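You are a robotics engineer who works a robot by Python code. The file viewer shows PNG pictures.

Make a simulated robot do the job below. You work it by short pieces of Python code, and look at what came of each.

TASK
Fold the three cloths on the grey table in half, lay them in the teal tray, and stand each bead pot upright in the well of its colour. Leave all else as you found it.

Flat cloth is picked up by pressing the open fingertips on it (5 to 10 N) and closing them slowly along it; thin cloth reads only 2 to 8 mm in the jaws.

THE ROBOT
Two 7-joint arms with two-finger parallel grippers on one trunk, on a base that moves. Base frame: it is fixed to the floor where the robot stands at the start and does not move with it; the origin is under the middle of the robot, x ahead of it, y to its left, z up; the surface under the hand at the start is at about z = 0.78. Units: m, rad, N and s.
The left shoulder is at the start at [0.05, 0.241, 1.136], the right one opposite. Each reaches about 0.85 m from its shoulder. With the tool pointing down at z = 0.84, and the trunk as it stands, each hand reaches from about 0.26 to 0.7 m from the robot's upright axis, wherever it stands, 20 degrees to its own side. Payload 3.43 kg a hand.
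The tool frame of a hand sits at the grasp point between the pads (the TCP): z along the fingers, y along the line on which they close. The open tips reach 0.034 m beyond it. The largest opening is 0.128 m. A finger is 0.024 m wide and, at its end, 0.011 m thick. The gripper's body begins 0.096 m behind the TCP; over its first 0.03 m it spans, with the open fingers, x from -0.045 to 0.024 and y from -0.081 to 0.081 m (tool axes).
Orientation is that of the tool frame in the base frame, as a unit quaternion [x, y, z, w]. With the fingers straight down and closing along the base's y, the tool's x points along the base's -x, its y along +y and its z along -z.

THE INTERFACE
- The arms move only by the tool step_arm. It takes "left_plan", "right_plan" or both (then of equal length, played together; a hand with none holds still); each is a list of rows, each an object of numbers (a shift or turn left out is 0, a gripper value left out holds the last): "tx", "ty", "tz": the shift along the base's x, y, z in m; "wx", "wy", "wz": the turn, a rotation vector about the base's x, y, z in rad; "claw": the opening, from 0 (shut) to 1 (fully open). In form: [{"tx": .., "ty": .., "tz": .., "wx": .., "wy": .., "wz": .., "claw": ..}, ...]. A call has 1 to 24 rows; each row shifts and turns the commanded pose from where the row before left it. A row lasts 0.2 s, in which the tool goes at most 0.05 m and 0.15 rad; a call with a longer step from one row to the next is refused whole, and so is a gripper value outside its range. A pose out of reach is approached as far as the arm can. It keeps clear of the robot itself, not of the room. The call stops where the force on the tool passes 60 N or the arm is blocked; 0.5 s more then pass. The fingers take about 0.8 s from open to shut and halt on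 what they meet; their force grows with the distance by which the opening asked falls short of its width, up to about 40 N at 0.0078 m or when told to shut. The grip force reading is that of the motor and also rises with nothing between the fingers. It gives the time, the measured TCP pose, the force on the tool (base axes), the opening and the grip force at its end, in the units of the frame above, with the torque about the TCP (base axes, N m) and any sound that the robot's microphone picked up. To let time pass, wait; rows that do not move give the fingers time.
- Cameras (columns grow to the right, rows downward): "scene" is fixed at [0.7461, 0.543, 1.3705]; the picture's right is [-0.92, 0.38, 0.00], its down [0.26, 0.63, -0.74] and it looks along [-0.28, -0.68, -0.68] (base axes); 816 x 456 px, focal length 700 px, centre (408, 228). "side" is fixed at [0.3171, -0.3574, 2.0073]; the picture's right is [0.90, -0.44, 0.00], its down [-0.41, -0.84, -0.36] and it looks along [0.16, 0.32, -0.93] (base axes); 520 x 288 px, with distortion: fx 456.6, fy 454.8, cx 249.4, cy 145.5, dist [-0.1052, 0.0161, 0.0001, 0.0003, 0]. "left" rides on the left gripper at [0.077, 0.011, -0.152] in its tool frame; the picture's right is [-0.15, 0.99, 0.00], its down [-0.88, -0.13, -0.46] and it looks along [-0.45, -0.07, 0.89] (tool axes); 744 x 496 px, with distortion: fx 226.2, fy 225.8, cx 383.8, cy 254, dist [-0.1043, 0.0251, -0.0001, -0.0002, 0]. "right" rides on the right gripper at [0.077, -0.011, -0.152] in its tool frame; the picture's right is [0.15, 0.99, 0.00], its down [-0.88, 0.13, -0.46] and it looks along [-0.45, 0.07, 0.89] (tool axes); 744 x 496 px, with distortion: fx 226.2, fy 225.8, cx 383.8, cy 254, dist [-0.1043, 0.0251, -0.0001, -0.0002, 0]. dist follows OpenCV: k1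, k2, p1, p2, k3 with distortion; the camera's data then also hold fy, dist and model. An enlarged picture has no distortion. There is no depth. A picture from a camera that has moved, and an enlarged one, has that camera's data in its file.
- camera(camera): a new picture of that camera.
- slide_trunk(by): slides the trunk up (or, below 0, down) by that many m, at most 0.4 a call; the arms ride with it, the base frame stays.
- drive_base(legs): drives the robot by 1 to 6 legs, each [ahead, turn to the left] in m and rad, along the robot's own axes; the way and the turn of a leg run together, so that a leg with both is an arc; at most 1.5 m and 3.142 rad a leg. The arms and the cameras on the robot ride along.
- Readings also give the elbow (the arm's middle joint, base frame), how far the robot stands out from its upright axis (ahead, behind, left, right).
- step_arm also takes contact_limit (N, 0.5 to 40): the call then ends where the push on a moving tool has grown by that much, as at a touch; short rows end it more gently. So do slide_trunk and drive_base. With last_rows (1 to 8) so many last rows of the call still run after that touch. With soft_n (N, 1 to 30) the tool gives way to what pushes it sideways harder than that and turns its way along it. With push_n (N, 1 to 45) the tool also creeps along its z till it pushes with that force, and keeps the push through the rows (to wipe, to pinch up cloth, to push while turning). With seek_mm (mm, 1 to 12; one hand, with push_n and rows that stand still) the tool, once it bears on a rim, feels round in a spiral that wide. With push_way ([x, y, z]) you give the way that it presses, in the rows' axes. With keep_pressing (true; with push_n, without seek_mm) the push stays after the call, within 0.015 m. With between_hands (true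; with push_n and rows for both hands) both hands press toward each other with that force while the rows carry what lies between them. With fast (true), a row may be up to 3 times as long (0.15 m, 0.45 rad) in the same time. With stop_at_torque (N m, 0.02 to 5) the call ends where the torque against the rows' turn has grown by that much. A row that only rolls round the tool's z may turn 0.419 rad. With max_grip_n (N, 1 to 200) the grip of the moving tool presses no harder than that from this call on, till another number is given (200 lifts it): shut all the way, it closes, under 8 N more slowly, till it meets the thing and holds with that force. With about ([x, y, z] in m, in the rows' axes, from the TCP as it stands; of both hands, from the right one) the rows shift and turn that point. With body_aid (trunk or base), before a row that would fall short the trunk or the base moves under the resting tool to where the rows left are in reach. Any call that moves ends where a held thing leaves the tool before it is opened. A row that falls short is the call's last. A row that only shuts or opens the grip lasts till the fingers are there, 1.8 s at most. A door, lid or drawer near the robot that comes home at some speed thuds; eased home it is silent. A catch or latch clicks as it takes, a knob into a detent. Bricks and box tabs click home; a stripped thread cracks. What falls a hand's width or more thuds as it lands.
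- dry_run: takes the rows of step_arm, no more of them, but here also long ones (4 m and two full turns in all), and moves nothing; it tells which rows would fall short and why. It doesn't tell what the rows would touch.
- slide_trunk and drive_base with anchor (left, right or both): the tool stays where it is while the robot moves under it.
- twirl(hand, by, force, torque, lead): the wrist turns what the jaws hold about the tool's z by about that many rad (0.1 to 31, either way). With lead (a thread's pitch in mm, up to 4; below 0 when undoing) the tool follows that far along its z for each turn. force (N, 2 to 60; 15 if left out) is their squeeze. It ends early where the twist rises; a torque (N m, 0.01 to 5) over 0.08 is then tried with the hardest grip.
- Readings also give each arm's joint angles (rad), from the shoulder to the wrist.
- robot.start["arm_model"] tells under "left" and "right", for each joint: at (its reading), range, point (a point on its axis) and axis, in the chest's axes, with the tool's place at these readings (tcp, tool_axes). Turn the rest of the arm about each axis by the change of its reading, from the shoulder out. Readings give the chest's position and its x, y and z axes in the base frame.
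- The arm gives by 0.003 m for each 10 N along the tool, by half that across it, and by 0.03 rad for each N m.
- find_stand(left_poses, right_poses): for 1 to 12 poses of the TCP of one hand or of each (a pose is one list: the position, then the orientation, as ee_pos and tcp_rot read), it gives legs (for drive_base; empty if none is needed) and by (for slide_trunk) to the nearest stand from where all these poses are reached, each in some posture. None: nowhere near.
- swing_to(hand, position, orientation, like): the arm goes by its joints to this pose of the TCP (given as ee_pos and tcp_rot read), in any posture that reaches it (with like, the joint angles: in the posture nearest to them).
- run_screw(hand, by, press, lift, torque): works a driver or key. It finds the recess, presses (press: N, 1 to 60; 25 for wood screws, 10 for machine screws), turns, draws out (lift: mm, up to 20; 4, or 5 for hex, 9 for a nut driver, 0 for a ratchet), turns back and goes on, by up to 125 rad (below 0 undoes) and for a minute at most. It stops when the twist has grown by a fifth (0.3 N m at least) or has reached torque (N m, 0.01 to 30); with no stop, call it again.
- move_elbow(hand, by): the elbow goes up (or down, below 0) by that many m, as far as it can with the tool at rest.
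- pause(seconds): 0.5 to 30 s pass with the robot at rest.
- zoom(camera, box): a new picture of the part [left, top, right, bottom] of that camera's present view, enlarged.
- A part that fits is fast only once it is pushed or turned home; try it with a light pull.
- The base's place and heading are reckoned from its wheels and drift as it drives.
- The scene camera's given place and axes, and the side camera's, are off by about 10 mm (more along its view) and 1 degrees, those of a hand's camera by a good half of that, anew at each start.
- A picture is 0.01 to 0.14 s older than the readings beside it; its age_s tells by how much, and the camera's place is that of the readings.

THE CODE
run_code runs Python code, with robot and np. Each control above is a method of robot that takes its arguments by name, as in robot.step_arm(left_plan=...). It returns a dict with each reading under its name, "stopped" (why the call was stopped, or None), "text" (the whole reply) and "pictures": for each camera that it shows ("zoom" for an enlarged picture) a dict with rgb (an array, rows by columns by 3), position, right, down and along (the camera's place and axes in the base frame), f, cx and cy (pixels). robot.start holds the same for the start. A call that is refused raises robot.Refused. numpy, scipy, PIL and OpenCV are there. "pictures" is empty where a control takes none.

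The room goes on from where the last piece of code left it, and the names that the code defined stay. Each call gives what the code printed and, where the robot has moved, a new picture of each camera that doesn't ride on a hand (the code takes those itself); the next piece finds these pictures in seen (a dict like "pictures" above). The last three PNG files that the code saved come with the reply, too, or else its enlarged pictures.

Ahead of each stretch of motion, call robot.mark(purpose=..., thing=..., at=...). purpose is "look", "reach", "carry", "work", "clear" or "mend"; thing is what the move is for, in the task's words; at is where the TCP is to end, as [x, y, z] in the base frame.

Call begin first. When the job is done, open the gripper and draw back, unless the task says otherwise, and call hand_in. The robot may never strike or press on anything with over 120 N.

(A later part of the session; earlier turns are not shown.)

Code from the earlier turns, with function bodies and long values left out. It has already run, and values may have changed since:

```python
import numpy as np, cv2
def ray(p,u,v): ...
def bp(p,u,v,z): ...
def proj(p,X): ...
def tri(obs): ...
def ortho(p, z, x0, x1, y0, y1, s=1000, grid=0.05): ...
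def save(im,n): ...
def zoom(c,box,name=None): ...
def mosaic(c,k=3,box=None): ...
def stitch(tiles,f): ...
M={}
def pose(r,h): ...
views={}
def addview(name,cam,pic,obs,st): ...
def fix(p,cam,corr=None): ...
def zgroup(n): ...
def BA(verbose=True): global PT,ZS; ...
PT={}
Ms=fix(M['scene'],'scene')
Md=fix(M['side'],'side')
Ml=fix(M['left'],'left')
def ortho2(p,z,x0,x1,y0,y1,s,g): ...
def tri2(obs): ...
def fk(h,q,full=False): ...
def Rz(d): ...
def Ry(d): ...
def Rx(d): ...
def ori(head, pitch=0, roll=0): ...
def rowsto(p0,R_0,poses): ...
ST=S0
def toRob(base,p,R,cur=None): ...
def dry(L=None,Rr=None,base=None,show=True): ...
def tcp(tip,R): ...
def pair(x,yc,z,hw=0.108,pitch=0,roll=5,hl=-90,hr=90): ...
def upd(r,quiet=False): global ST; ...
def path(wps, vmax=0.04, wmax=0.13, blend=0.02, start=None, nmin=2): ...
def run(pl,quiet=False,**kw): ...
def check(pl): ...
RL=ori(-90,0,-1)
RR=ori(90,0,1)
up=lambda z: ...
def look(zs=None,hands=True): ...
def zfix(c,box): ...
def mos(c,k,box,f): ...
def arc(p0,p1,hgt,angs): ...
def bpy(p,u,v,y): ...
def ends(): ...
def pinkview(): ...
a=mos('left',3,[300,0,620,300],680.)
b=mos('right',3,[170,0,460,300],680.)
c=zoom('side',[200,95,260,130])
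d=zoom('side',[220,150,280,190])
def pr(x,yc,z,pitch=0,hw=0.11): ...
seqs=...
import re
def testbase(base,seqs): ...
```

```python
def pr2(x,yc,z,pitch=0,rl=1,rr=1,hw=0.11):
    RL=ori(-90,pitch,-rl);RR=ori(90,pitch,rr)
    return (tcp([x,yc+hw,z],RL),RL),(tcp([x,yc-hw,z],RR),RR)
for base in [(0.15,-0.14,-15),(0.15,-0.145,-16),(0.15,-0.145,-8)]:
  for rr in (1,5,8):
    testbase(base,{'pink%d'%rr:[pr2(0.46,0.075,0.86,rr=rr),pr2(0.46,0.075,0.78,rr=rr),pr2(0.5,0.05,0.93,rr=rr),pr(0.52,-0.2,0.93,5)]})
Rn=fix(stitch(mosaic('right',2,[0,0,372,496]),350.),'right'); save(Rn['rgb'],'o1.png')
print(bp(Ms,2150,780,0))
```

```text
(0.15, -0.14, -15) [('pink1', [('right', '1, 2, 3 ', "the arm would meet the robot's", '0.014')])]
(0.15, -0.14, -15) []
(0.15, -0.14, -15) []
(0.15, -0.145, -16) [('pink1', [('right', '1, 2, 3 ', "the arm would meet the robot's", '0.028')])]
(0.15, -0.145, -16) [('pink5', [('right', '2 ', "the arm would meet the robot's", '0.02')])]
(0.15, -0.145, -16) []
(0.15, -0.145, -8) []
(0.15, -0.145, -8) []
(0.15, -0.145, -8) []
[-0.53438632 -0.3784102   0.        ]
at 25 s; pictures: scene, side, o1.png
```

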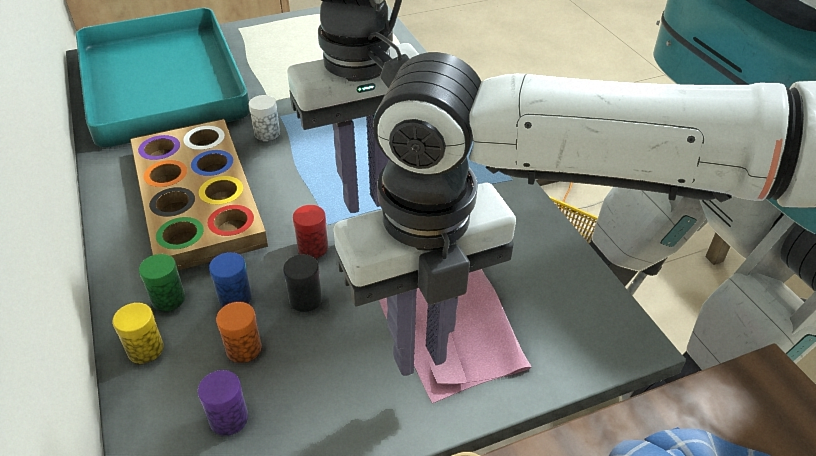

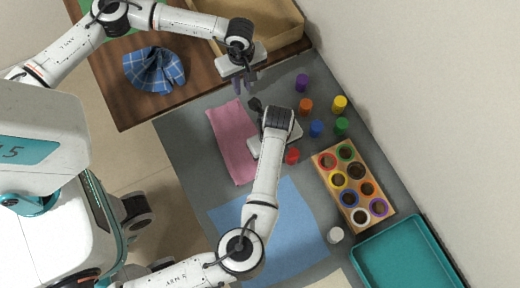

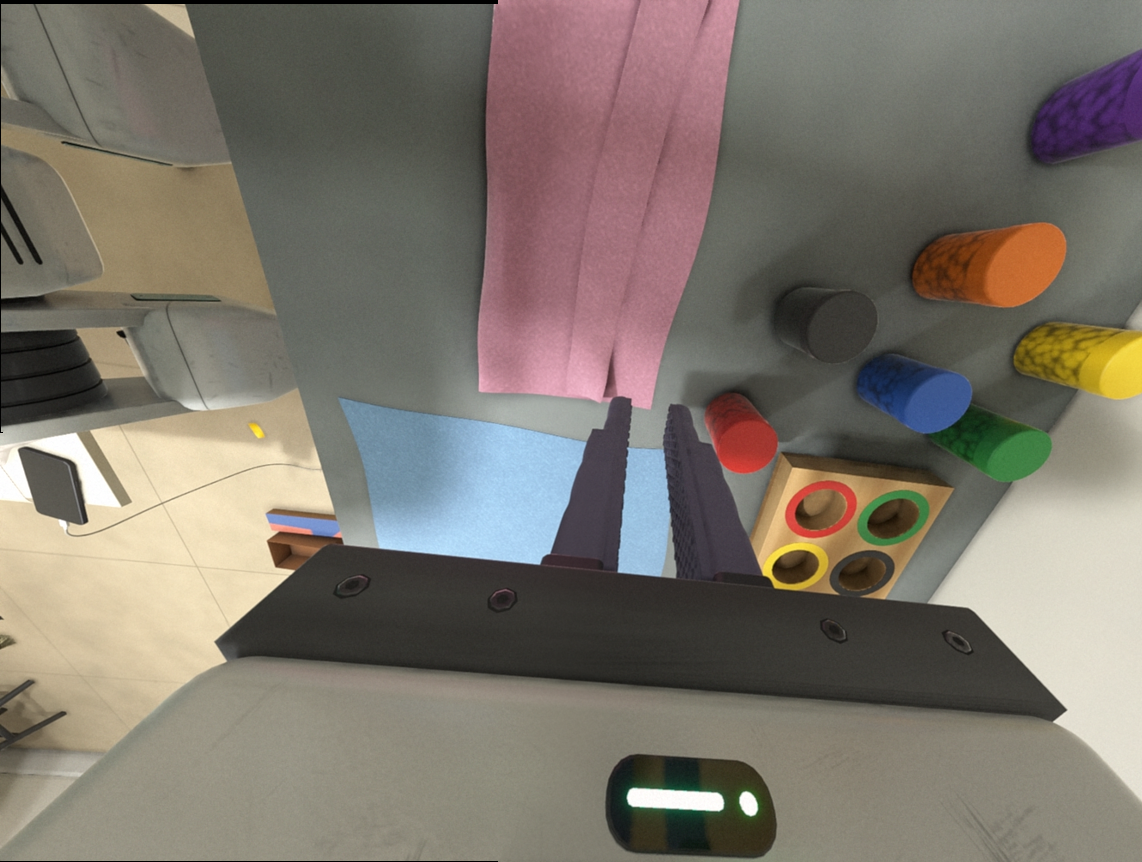

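```python
from scipy.ndimage import map_coordinates
COL=['white','red','black','blue','green','orange','yellow','purple']
def patch(p,c,z,half=0.04,s=5000):
    return ortho(p,z,c[0]-half,c[0]+half,c[1]-half,c[1]+half,s,0)
def fitcircle(p,c,z,radii,srch=0.005,s=5000,half=0.04,clip=6.):
    im=patch(p,c,z,half,s); f=cv2.GaussianBlur(im.astype(np.float32),(0,0),1.5)
    gx=cv2.Sobel(f,cv2.CV_32F,1,0)/8; gy=cv2.Sobel(f,cv2.CV_32F,0,1)/8
    th=np.linspace(0,2*np.pi,90,endpoint=False); c0=half*s-0.5
    def score(cu,cv_):
        sc=0
        for r in radii:
            u=(cu[:,None]+r*s*np.cos(th)).astype(np.float32); v=(cv_[:,None]+r*s*np.sin(th)).astype(np.float32)
            g=cv2.remap(gx,u,v,cv2.INTER_LINEAR)*np.cos(th)[None,:,None]+cv2.remap(gy,u,v,cv2.INTER_LINEAR)*np.sin(th)[None,:,None]
            g=np.linalg.norm(g,axis=2); sc=sc+np.log1p(g/1.0).mean(1)
        return sc/len(radii)
    best=np.array([c0,c0])
    for rng,st in ((srch*s,1.5),(2,0.25)):
        a=np.arange(-rng,rng+1e-6,st); U,V=np.meshgrid(best[0]+a,best[1]+a); sc=score(U.ravel(),V.ravel()); k=sc.argmax(); best=np.array([U.ravel()[k],V.ravel()[k]])
    X=np.array([c[0]-(best[1]-c0)/s,c[1]-(best[0]-c0)/s,z])
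    vis=im.copy()
    for r in radii:
        for t in th[::2]: cv2.circle(vis,(int(round(best[0]+r*s*np.cos(t))),int(round(best[1]+r*s*np.sin(t)))),1,(0,255,255),-1)
    return X,sc[k],vis
RAD={'w':[0.0195,0.0268],'t':[0.0180]}
def detect(p,names,srch=0.005):
    obs={};vs=[];Xs={}
    for n in names:
        X,sc,vis=fitcircle(p,PT[n],PT[n][2],RAD[n[0]],srch); obs[n]=tuple(proj(p,X)[0]); Xs[n]=X
        vs.append(cv2.resize(vis,(200,200),interpolation=cv2.INTER_AREA)); print(n,((X-PT[n])[:2]*1000).round(1),round(float(sc),2),end=' | ')
    print(); return obs,vs,Xs
def sheet(vs,n=8):
    vs=list(vs)
    while len(vs)%n: vs.append(np.zeros_like(vs[0]))
    return np.vstack([np.hstack(vs[i:i+n]) for i in range(0,len(vs),n)])
ALL=['w_'+c for c in COL]+['t_'+c for c in COL]
o1,v1,_=detect(Ms,ALL); o2,v2,_=detect(Md,ALL)
Rraw=stitch(mosaic('right',3,[372,40,744,340]),680.); Lraw=stitch(mosaic('left',3,[0,0,372,340]),680.)
o3,v3,_=detect(fix(Rraw,'right'),['w_red','w_green','t_red','t_black','t_blue','t_orange','t_green'])
save(sheet(v1+v2+v3),'o1.png'); save(cv2.resize(Lraw['rgb'],None,fx=0.7,fy=0.7),'o2.png')
```

```text
w_white [ 0.1 -0.4] 3.71 | w_red [-0.  -0.6] 3.0 | w_black [-0.1 -0.5] 3.05 | w_blue [-0.1 -0.8] 2.92 | w_green [ 0.  -0.6] 2.98 | w_orange [-0.1 -1.1] 2.84 | w_yellow [ 0.1 -1. ] 3.2 | w_purple [ 0.2 -1.3] 2.97 | t_white [ 0.1 -1. ] 2.47 | t_red [ 0.2 -2. ] 2.63 | t_black [ 0.4 -0.4] 1.95 | t_blue [ 0.6 -1.4] 2.38 | t_green [ 0.8 -1.3] 2.55 | t_orange [ 0.8 -1.2] 2.73 | t_yellow [ 0.3 -1.3] 3.05 | t_purple [ 0.7 -1.2] 2.06 | 
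w_white [-0.1  0.5] 3.6 | w_red [-0.3  0.3] 2.91 | w_black [-0.1  0.7] 2.9 | w_blue [-0.3  0. ] 2.89 | w_green [-0.2  0.2] 2.95 | w_orange [-0.3 -0. ] 2.73 | w_yellow [-0.  0.] 3.03 | w_purple [ 0.  -0.2] 3.03 | t_white [0.1 0.2] 2.44 | t_red [ 0.  -0.3] 2.48 | t_black [0.  0.4] 1.72 | t_blue [0.5 0.4] 2.27 | t_green [0.8 0.4] 2.31 | t_orange [0.8 0.6] 2.48 | t_yellow [0.6 0.4] 2.94 | t_purple [0.8 0.8] 1.77 | 
w_red [-2.  -1.8] 2.75 | w_green [-2.  -1.9] 2.52 | t_red [-1.6 -2.5] 2.33 | t_black [-1.9 -2. ] 1.77 | t_blue [-1.  -2.6] 2.26 | t_orange [-1.  -1.9] 2.51 | t_green [-1.1 -2.3] 2.06 |
at 25 s; pictures: o1.png, o2.png
```

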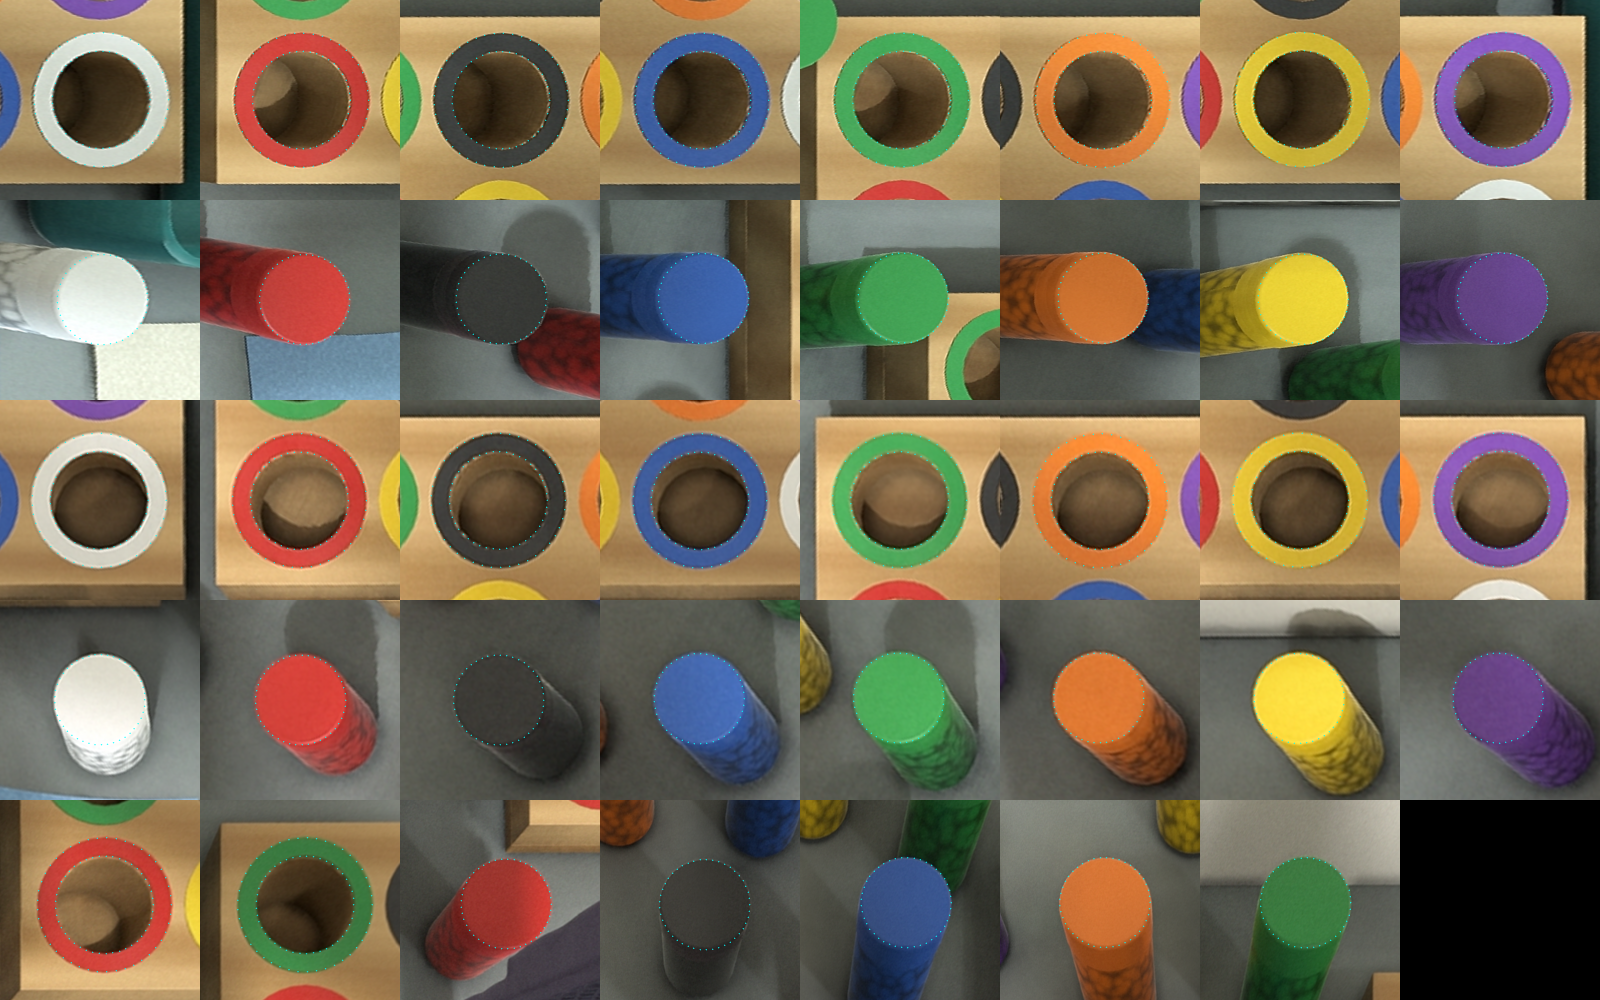

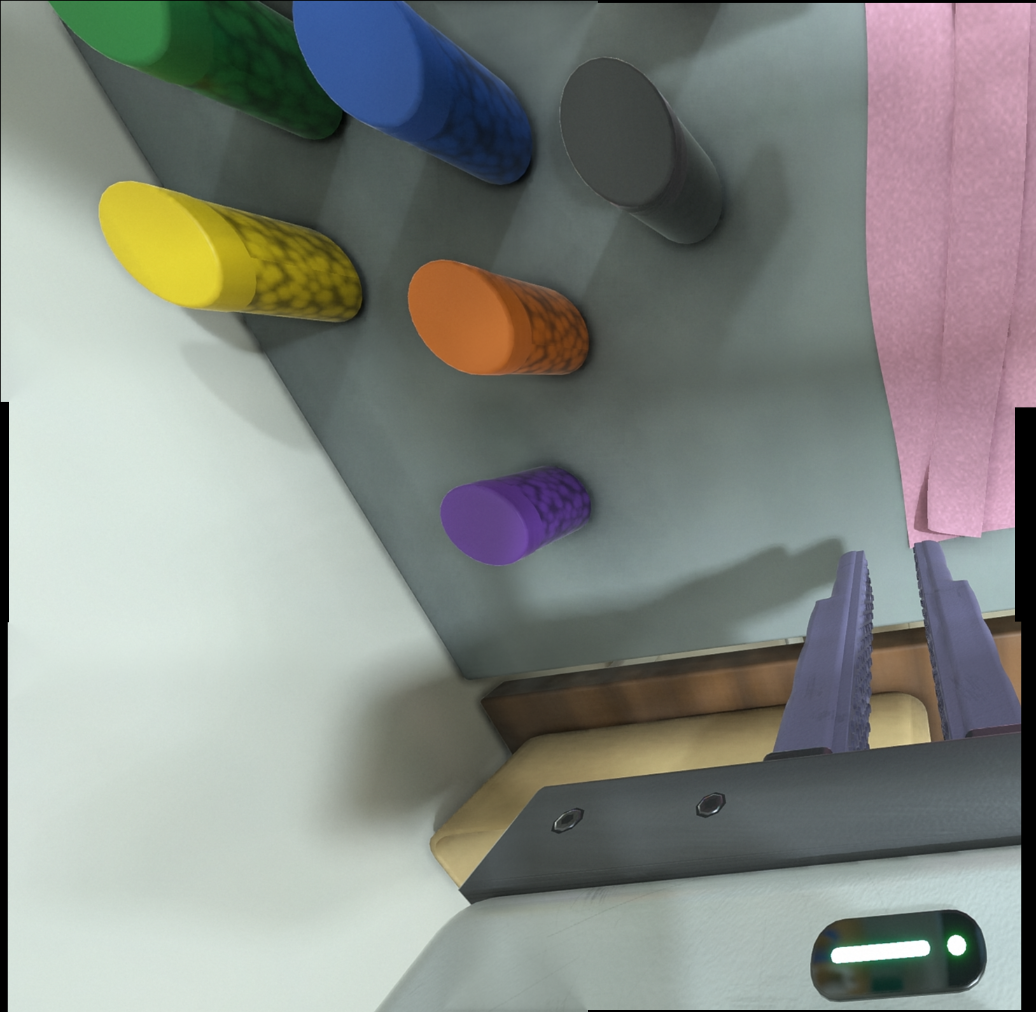

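```python
o4,v4,_=detect(fix(Lraw,'left'),['t_black','t_orange','t_yellow','t_purple'])
o5,v5,_=detect(Ml,['t_black','t_orange','t_blue','t_white','w_white'])
views['scene0']['obs'].update(o1); views['side0']['obs'].update(o2); views['left0']['obs'].update(o5)
addview('right1','right',Rraw,o3,ST); addview('left1','left',Lraw,o4,ST)
ZT=(0.7805,0.0007)
BA()
Ms=fix(M['scene'],'scene'); Md=fix(M['side'],'side')
```

```text
t_black [0.7 0.5] 2.08 | t_orange [1.8 0.4] 2.4 | t_yellow [1.  0.1] 2.62 | t_purple [1.1 0.4] 1.95 | 
t_black [ 1.1 -0.8] 1.69 | t_orange [ 1.6 -0.7] 2.23 | t_blue [ 1.6 -1. ] 2.1 | t_white [ 0.6 -1. ] 2.55 | w_white [ 0.6 -0.5] 3.28 | 
cost 30.509796740418505 z [0.7804 0.8055 0.8341] [0.0006 0.0007 0.0007] [0.01144737 0.03345052]
scene [ 0.0042  0.0001  0.009  -0.0092 -0.003  -0.0055]
side [ 0.0024  0.0008 -0.0051 -0.0079  0.0118  0.0105]
left [-0.005  -0.0006 -0.0069  0.0148 -0.0056  0.007 ]
right [-0.0013 -0.0018  0.0057  0.0071  0.0027  0.0057]
scene0 {'F_left_pm': [-1.0, -2.0]}
side0 {}
left0 {'F_left_pm': [2.6, 2.8], 'F_left_mm': [2.6, 5.1], 'F_left_pp': [-4.5, 1.5], 'F_left_mp': [-2.9, -0.5]}
right0 {'F_right_pm': [1.6, 3.0], 'F_right_mm': [1.0, 3.7], 'F_right_pp': [-6.0, 0.9], 'F_right_mp': [-5.1, -1.6]}
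right1 {}
left1 {}
b_fl [ 0.5935 -0.0798  0.7804] [0.0005 0.0005 0.0006]
b_fr [ 0.5893 -0.3292  0.7804] [0.0007 0.0008 0.0007]
b_nl [ 0.342  -0.072   0.7802] [0.0004 0.0005 0.0006]
b_nr [ 0.3373 -0.3221  0.7804] [0.0006 0.0009 0.0007]
c_fl [ 0.5944 -0.371   0.7804] [0.0008 0.001  0.0007]
c_fr [ 0.5892 -0.6202  0.7804] [0.001  0.0016 0.0007]
c_nl [ 0.3414 -0.3631  0.7803] [0.0006 0.0009 0.0007]
c_nr [ 0.3364 -0.6128  0.7805] [0.0008 0.0017 0.0007]
p_fl [0.5948 0.2106 0.7804] [0.0005 0.0005 0.0007]
p_fr [ 0.59   -0.0382  0.7804] [0.0005 0.0006 0.0006]
p_nl [0.3425 0.218  0.7803] [0.0004 0.0005 0.0006]
p_nr [ 0.3378 -0.031   0.7807] [0.0004 0.0005 0.0006]
r_fl [ 0.7966 -0.071   0.8055] [0.0011 0.001  0.0008]
r_fr [ 0.7962 -0.3145  0.8055] [0.0008 0.001  0.0008]
r_nl [ 0.6709 -0.0703  0.8055] [0.0006 0.0007 0.0008]
r_nr [ 0.6704 -0.3139  0.8053] [0.0007 0.0009 0.0008]
t_black [0.6527 0.0284 0.8338] [0.0004 0.0003 0.0007]
t_blue [ 0.7238 -0.0036  0.8341] [0.0005 0.0004 0.0007]
t_green [ 0.7919 -0.0289  0.8339] [0.0006 0.0005 0.0007]
t_orange [0.7302 0.0689 0.8343] [0.0005 0.0003 0.0007]
t_purple [0.7607 0.1441 0.8341] [0.0005 0.0004 0.0007]
t_red [ 0.6223 -0.0462  0.834 ] [0.0004 0.0005 0.0007]
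t_white [ 0.6174 -0.2921  0.8341] [0.0007 0.0008 0.0007]
t_yellow [0.8234 0.0322 0.8342] [0.0007 0.0004 0.0007]
w_black [ 0.7633 -0.1628  0.8056] [0.0007 0.0008 0.0008]
w_blue [ 0.7041 -0.2221  0.8056] [0.0007 0.0009 0.0008]
w_green [ 0.7633 -0.1037  0.8055] [0.0006 0.0006 0.0007]
w_orange [ 0.7632 -0.2222  0.8056] [0.0007 0.0009 0.0008]
w_purple [ 0.7631 -0.2814  0.8056] [0.0008 0.0009 0.0008]
w_red [ 0.7042 -0.1036  0.8055] [0.0005 0.0006 0.0007]
w_white [ 0.7041 -0.2813  0.8057] [0.0007 0.0009 0.0008]
w_yellow [ 0.7042 -0.163   0.8056] [0.0006 0.0008 0.0008]
at 25 s; pictures: none, as the robot has not moved
```

```python
TZ=0.7815
def pinch(op=0.05,F=9,step=0.005,hands=('left','right')):
    r=run({h:[{'tz':-0.003}]+[{'tz':0.0}]*3 for h in hands},push_n=F,quiet=True)
    print('press',[(r[h+'_ee_pos'],r.get(h+'_mean force')) for h in hands],r['stopped'])
    if r['stopped'] or min(r[h+'_mean force'][2] for h in hands)<4: print('NO PRESS'); return r
    rows=[{'claw':float(o/0.128)} for o in np.arange(op-step,0.003,-step)]+[{'claw':0.0}]*2
    return run({h:rows for h in hands},push_n=F)
gl=np.array([0.4677,-0.092,TZ]); gr=np.array([0.4633,-0.316,TZ])
RLp=ori(-90,20,-1);RRp=ori(90,20,1)
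W=[pr(0.466,-0.204,0.86),pr(0.466,-0.204,0.78),pr(0.50,-0.204,0.87,10),pr(0.565,-0.204,0.925,20),pr(0.45,-0.204,0.79,25)]
dry([w[0] for w in W],[w[1] for w in W])
pl=path({'left':[(tcp(gl+[0.01,0.03,0.05],RL),RL,0.05),(tcp(gl+up(0.005),RL),RL)],'right':[(tcp(gr+[0.01,0.03,0.05],RR),RR,0.05),(tcp(gr+up(0.005),RR),RR)]},blend=0.012)
if check(pl):
    robot.mark(purpose='reach',thing='blue cloth',at=tcp(gl,RL).round(3).tolist())
    r=run(pl,quiet=True); print(r['left_ee_pos'],r['right_ee_pos'])
    r=pinch()
    look([270,60,540,240])
```

```text
every row is in reach
10 rows: every row is in reach
[0.4672, -0.0919, 0.8202] [0.4636, -0.3163, 0.8199]
press [([0.4664, -0.0915, 0.8154], [1.0, 2.15, 3.78]), ([0.4637, -0.3162, 0.8158], [-2.42, 1.51, 8.87])] None
NO PRESS
at 28 s; pictures: scene, side, h.png, z.png
```

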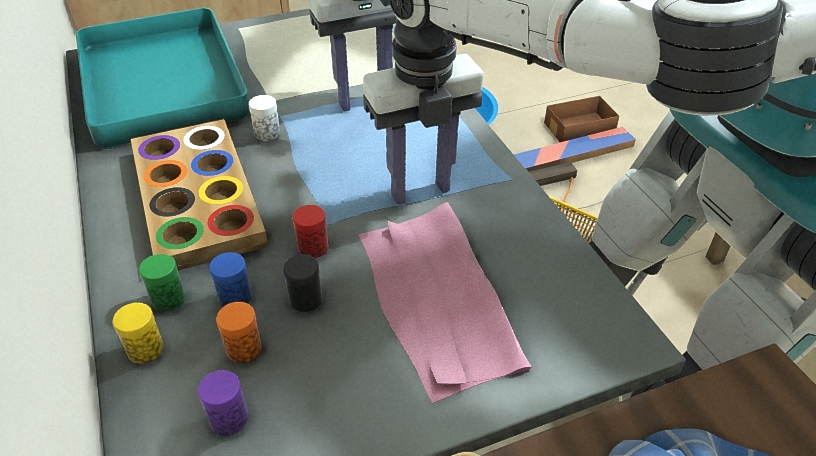

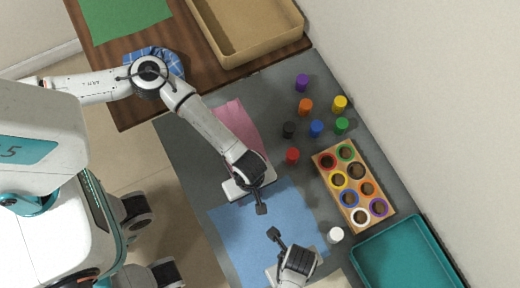

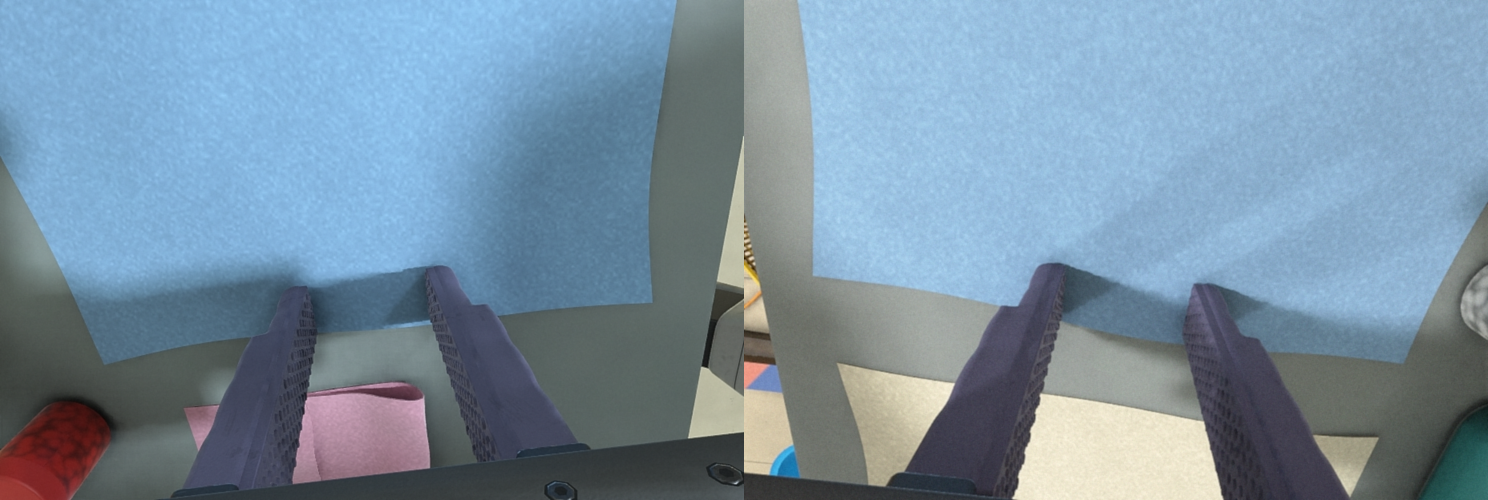

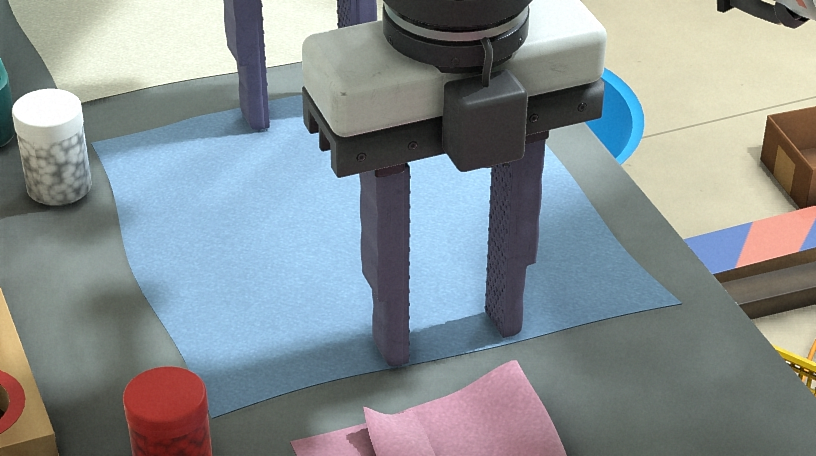

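```python
def shut(op=0.05,F=9,step=0.005,hands=('left','right'),wait=4,tz=0.0):
    rows=([{'tz':tz}] if tz else [])+[{'tz':0.0}]*wait+[{'claw':float(o/0.128)} for o in np.arange(op-step,0.003,-step)]+[{'claw':0.0}]*2
    return run({h:rows for h in hands},push_n=F)
r=shut()
look([270,60,540,240])
a=mos('left',2,[186,0,620,300],450.); b=mos('right',2,[150,0,600,300],450.)
save(np.hstack([ortho(a,0.781,0.32,0.62,-0.36,-0.04,2200,0.02),ortho(b,0.781,0.32,0.62,-0.36,-0.04,2200,0.02)]),'o1.png')
```

```text
stopped: stopped in row 9 (right hand): the held thing left the tool; the commanded pose is now the measured one t 31.8 base [0.002, -0.0046, -0.0]
left [0.468, -0.0922, 0.8156] F [1.7, 2.0, 2.0] open 0.0239 g 0.1 q [1.478, -0.12, -1.74, 1.115, -1.585, 1.374, -0.325]
right [0.4648, -0.3157, 0.816] F [-1.6, 2.3, 3.1] open 0.0236 g 0.0 q [1.574, 0.998, -1.847, 1.703, -1.595, 1.297, -0.859]
  * left_mean force : [0.5, 2.24, 8.72]
  * right_mean force : [-2.21, 1.23, 9.14]
  * left joints allow a turn about the tool's z of : [2.618, -3.316]
  * right joints allow a turn about the tool's z of : [3.84, -2.094]
  * stopped in row 9 (right hand) : the held thing left the tool; the commanded pose is now the measured one
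at 32 s; pictures: scene, side, h.png, z.png, o1.png
```

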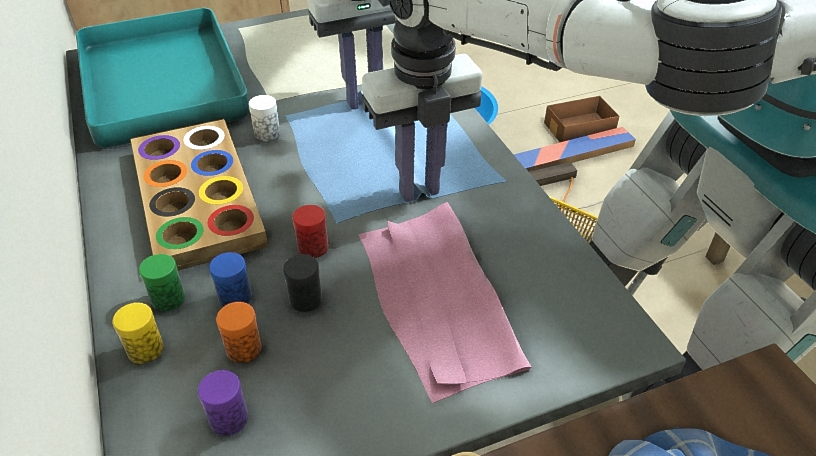

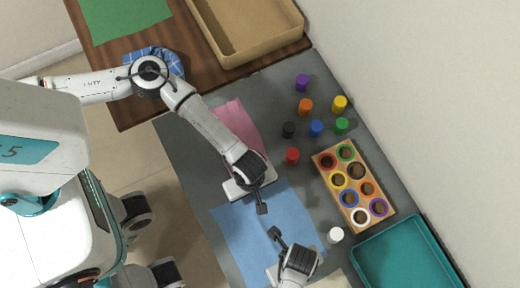

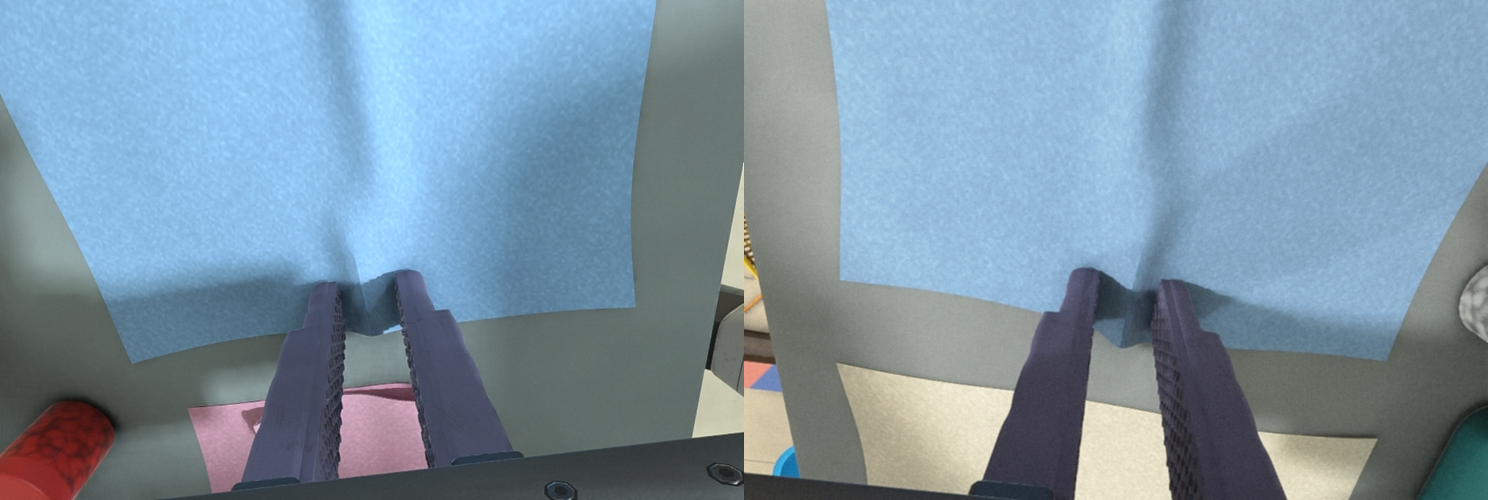

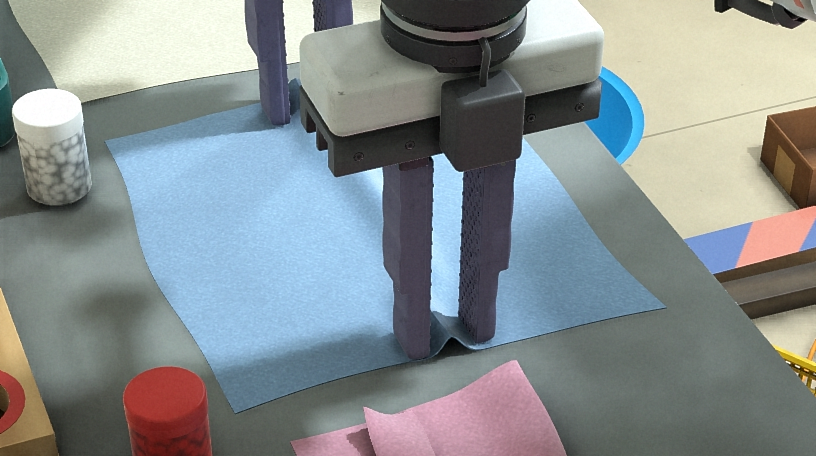

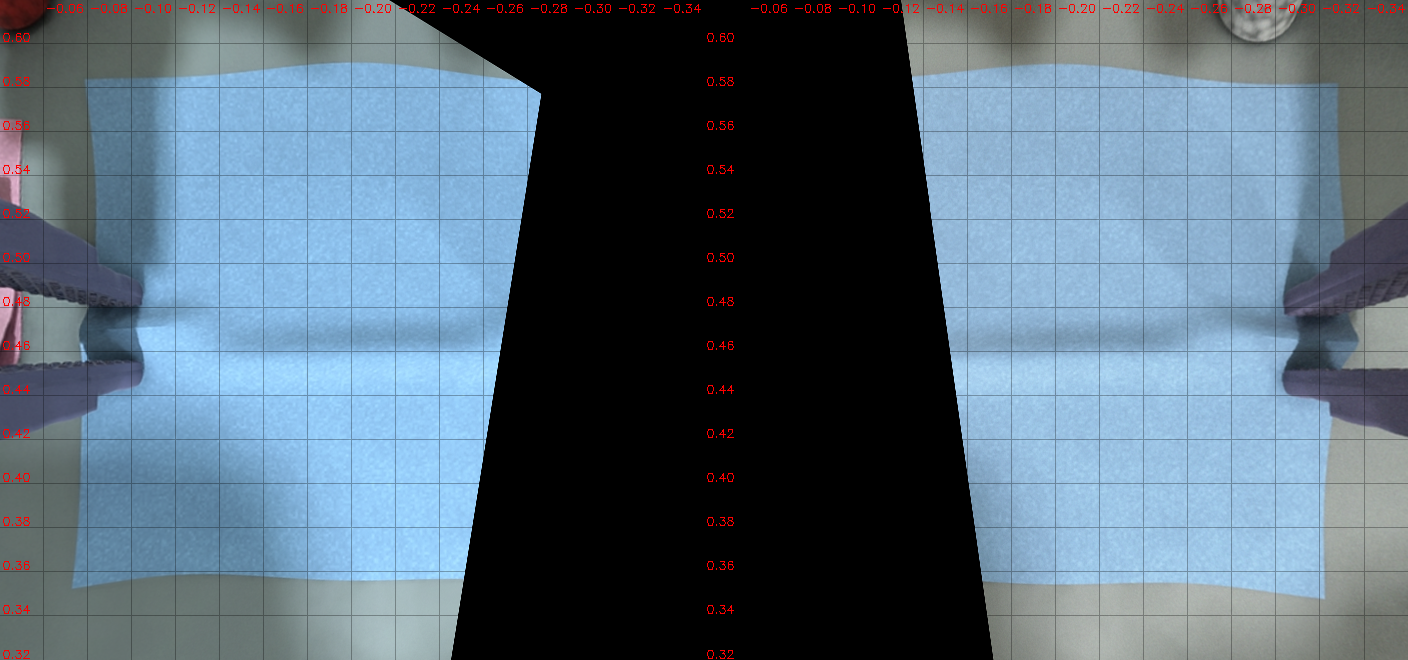

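```python
rows=[{'tz':-0.0015}]+[{'tz':0.0}]*2+[{'claw':0.016/0.128},{'claw':0.008/0.128},{'claw':0.0},{'claw':0.0}]
r=run({'left':rows,'right':rows},push_n=8)
look([270,60,540,240])
a=mos('left',2,[186,0,620,300],450.); b=mos('right',2,[150,0,600,300],450.)
save(np.hstack([ortho(a,0.781,0.32,0.62,-0.36,-0.04,2200,0.02),ortho(b,0.781,0.32,0.62,-0.36,-0.04,2200,0.02)]),'o1.png')
```

```text
stopped: None t 33.8 base [0.002, -0.0046, -0.0]
left [0.4683, -0.0924, 0.8155] F [1.6, 1.0, 6.5] open 0.0022 g 24.6 q [1.475, -0.124, -1.738, 1.107, -1.583, 1.372, -0.326]
right [0.4656, -0.3154, 0.8158] F [-0.4, 2.3, 9.4] open 0.002 g 35.7 q [1.571, 0.998, -1.845, 1.703, -1.602, 1.292, -0.855]
  * left_mean force : [1.99, 1.36, 7.91]
  * right_mean force : [-1.12, 1.45, 7.84]
  * left joints allow a turn about the tool's z of : [2.618, -3.316]
  * right joints allow a turn about the tool's z of : [3.84, -2.094]
at 34 s; pictures: scene, side, h.png, z.png, o1.png
```

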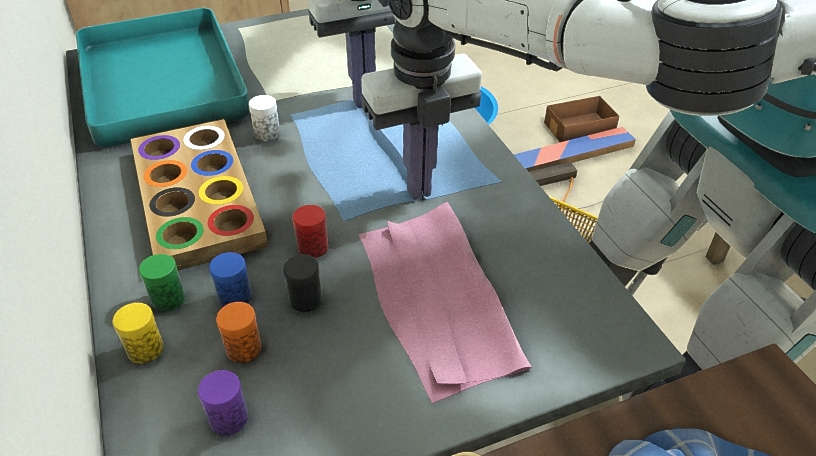

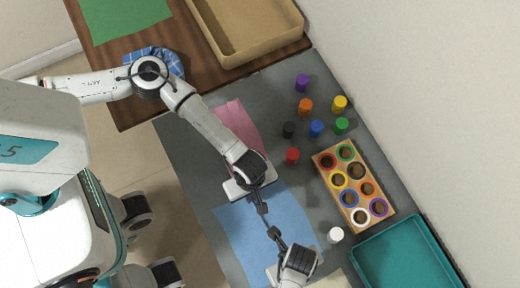

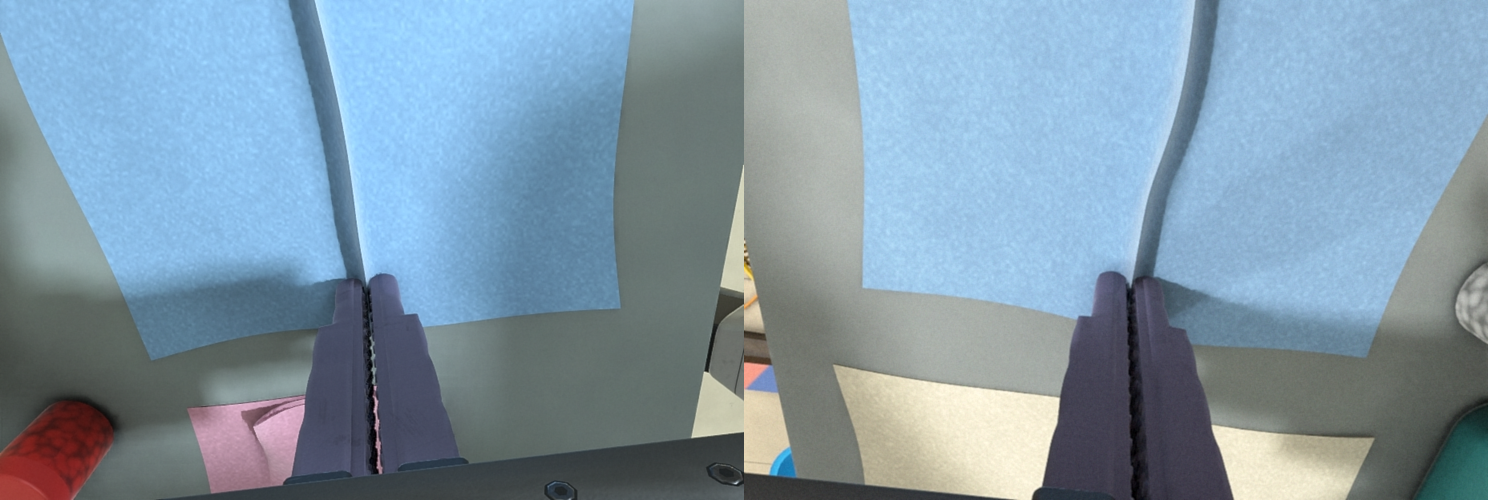

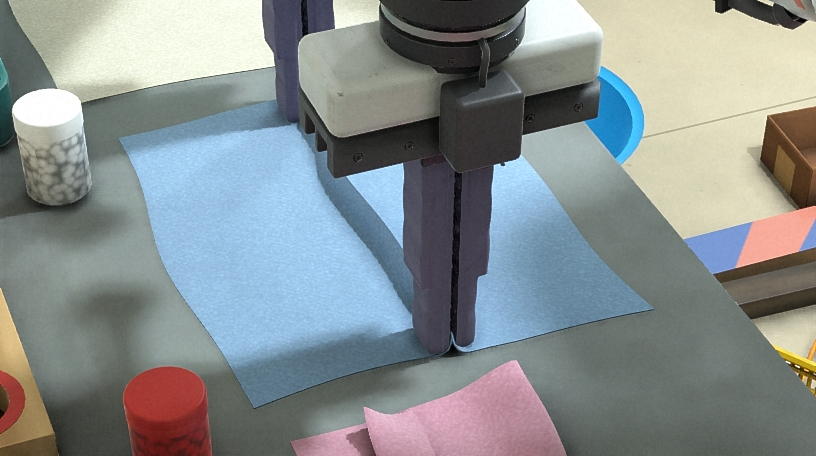

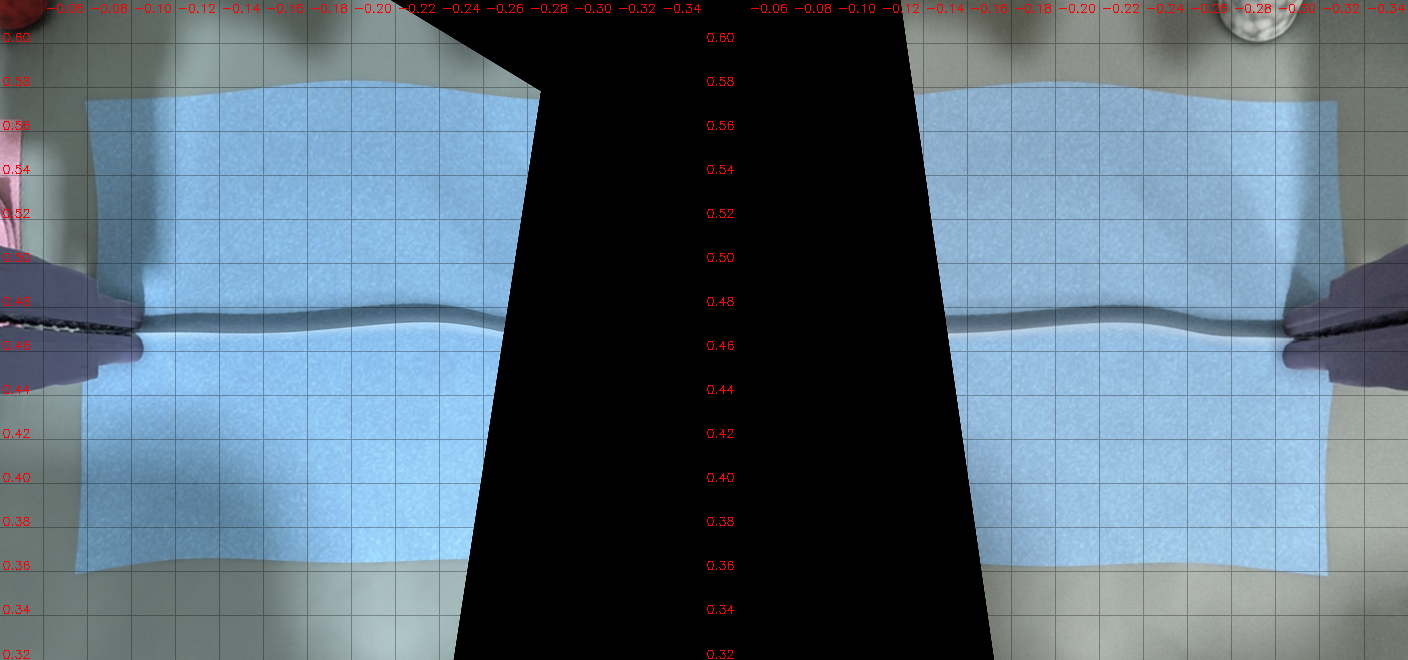

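```python
def two(W,**kw): return path({'left':[w[0]+tuple(w[2:]) for w in W],'right':[w[1]+tuple(w[2:]) for w in W]},**kw)
hw=0.1113; yc=-0.204
robot.mark(purpose='work',thing='blue cloth',at=[0.45,-0.093,0.825])
pl=two([pr(0.468,yc,TZ+0.06,0,hw),pr(0.478,yc,TZ+0.118,6,hw),pr(0.53,yc,TZ+0.13,14,hw),pr(0.575,yc,TZ+0.125,20,hw)],vmax=0.028,blend=0.01)
if check(pl): r=run(pl)
look([230,20,500,220])
```

```text
9 rows: every row is in reach
stopped: None t 36.2 base [0.002, -0.0046, -0.0]
left [0.5632, -0.0919, 0.9347] F [1.7, -1.5, -1.4] open 0.0022 g 24.2 q [1.702, -0.129, -1.709, 1.075, -1.71, 1.363, -0.34]
right [0.5626, -0.3157, 0.9341] F [-0.9, 1.8, -0.9] open 0.002 g 35.9 q [1.735, 0.988, -1.735, 1.663, -1.693, 1.258, -0.871]
  * left joints allow a turn about the tool's z of : [2.618, -3.316]
  * right joints allow a turn about the tool's z of : [3.84, -2.094]
at 37 s; pictures: scene, side, h.png, z.png
```

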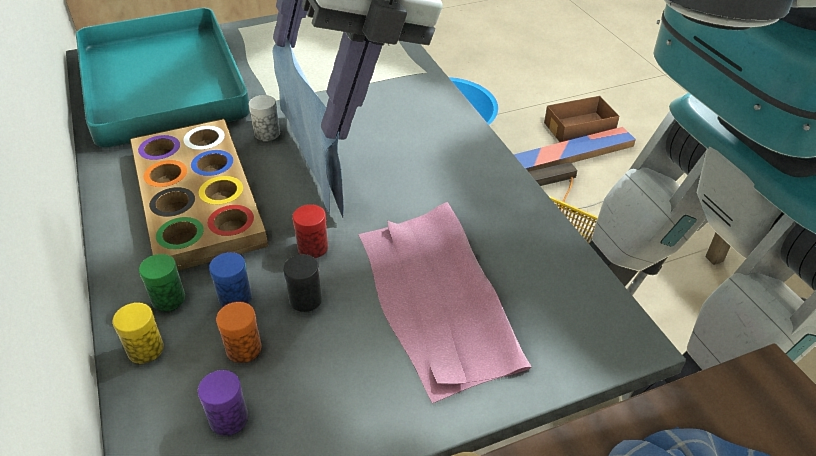

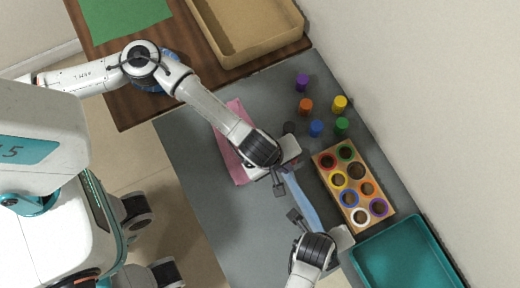

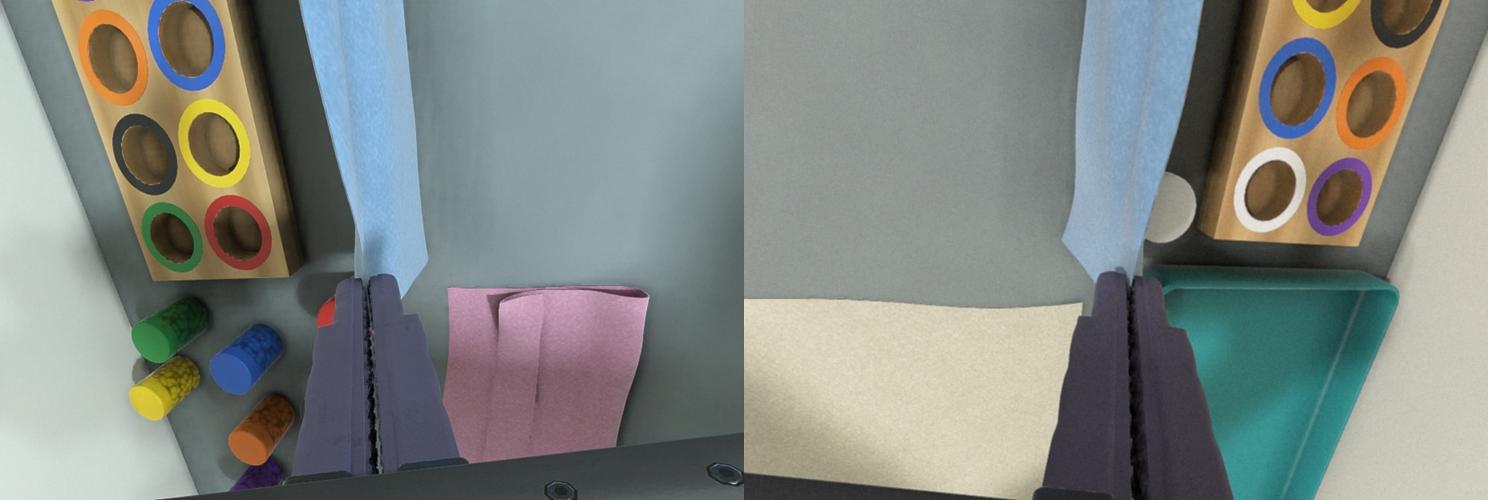

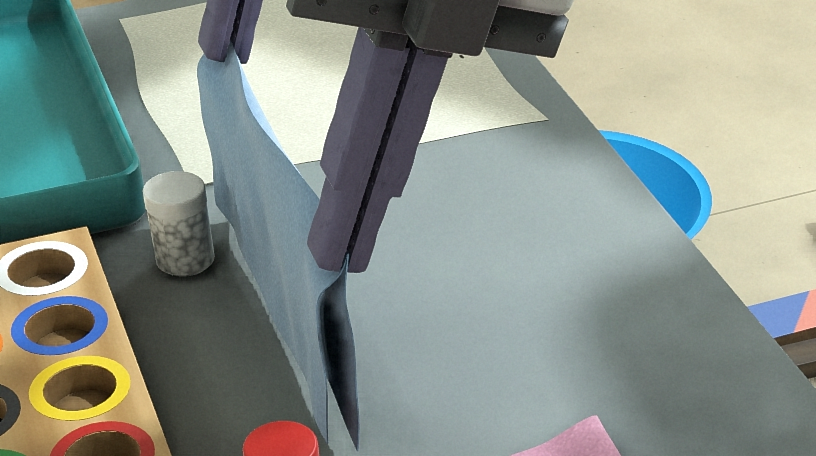

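```python
pl=two([pr(0.563,yc,TZ+0.104,20,hw),pr(0.538,yc,TZ+0.09,22,hw),pr(0.495,yc,TZ+0.056,26,hw),pr(0.458,yc,TZ+0.013,30,hw)],vmax=0.02,blend=0.005)
if check(pl): r=run(pl)
look([270,60,540,240])
def handortho(x0,x1,y0,y1,z=0.783,s=2200,name='o1.png'):
    a=mos('left',2,[110,0,620,300],450.); b=mos('right',2,[130,0,640,300],450.)
    save(np.hstack([ortho(unbias(a),z,x0,x1,y0,y1,s,0.02),ortho(unbias(b),z,x0,x1,y0,y1,s,0.02)]),name)
unbias=lambda p:p
handortho(0.42,0.62,-0.36,-0.04)
```

```text
10 rows: every row is in reach
stopped: None t 39.4 base [0.002, -0.0046, -0.0]
left [0.4405, -0.0924, 0.8232] F [1.4, -2.2, -0.9] open 0.0022 g 24.7 q [1.593, -0.103, -1.943, 1.663, -2.119, 1.319, 0.356]
right [0.4404, -0.3166, 0.8236] F [-2.4, 1.7, 0.7] open 0.002 g 35.2 q [1.459, 1.347, -1.868, 2.227, -2.328, 0.97, -0.438]
  * left joints allow a turn about the tool's z of : [2.793, -3.142]
  * right joints allow a turn about the tool's z of : [3.491, -2.793]
at 39 s; pictures: scene, side, h.png, z.png, o1.png
```

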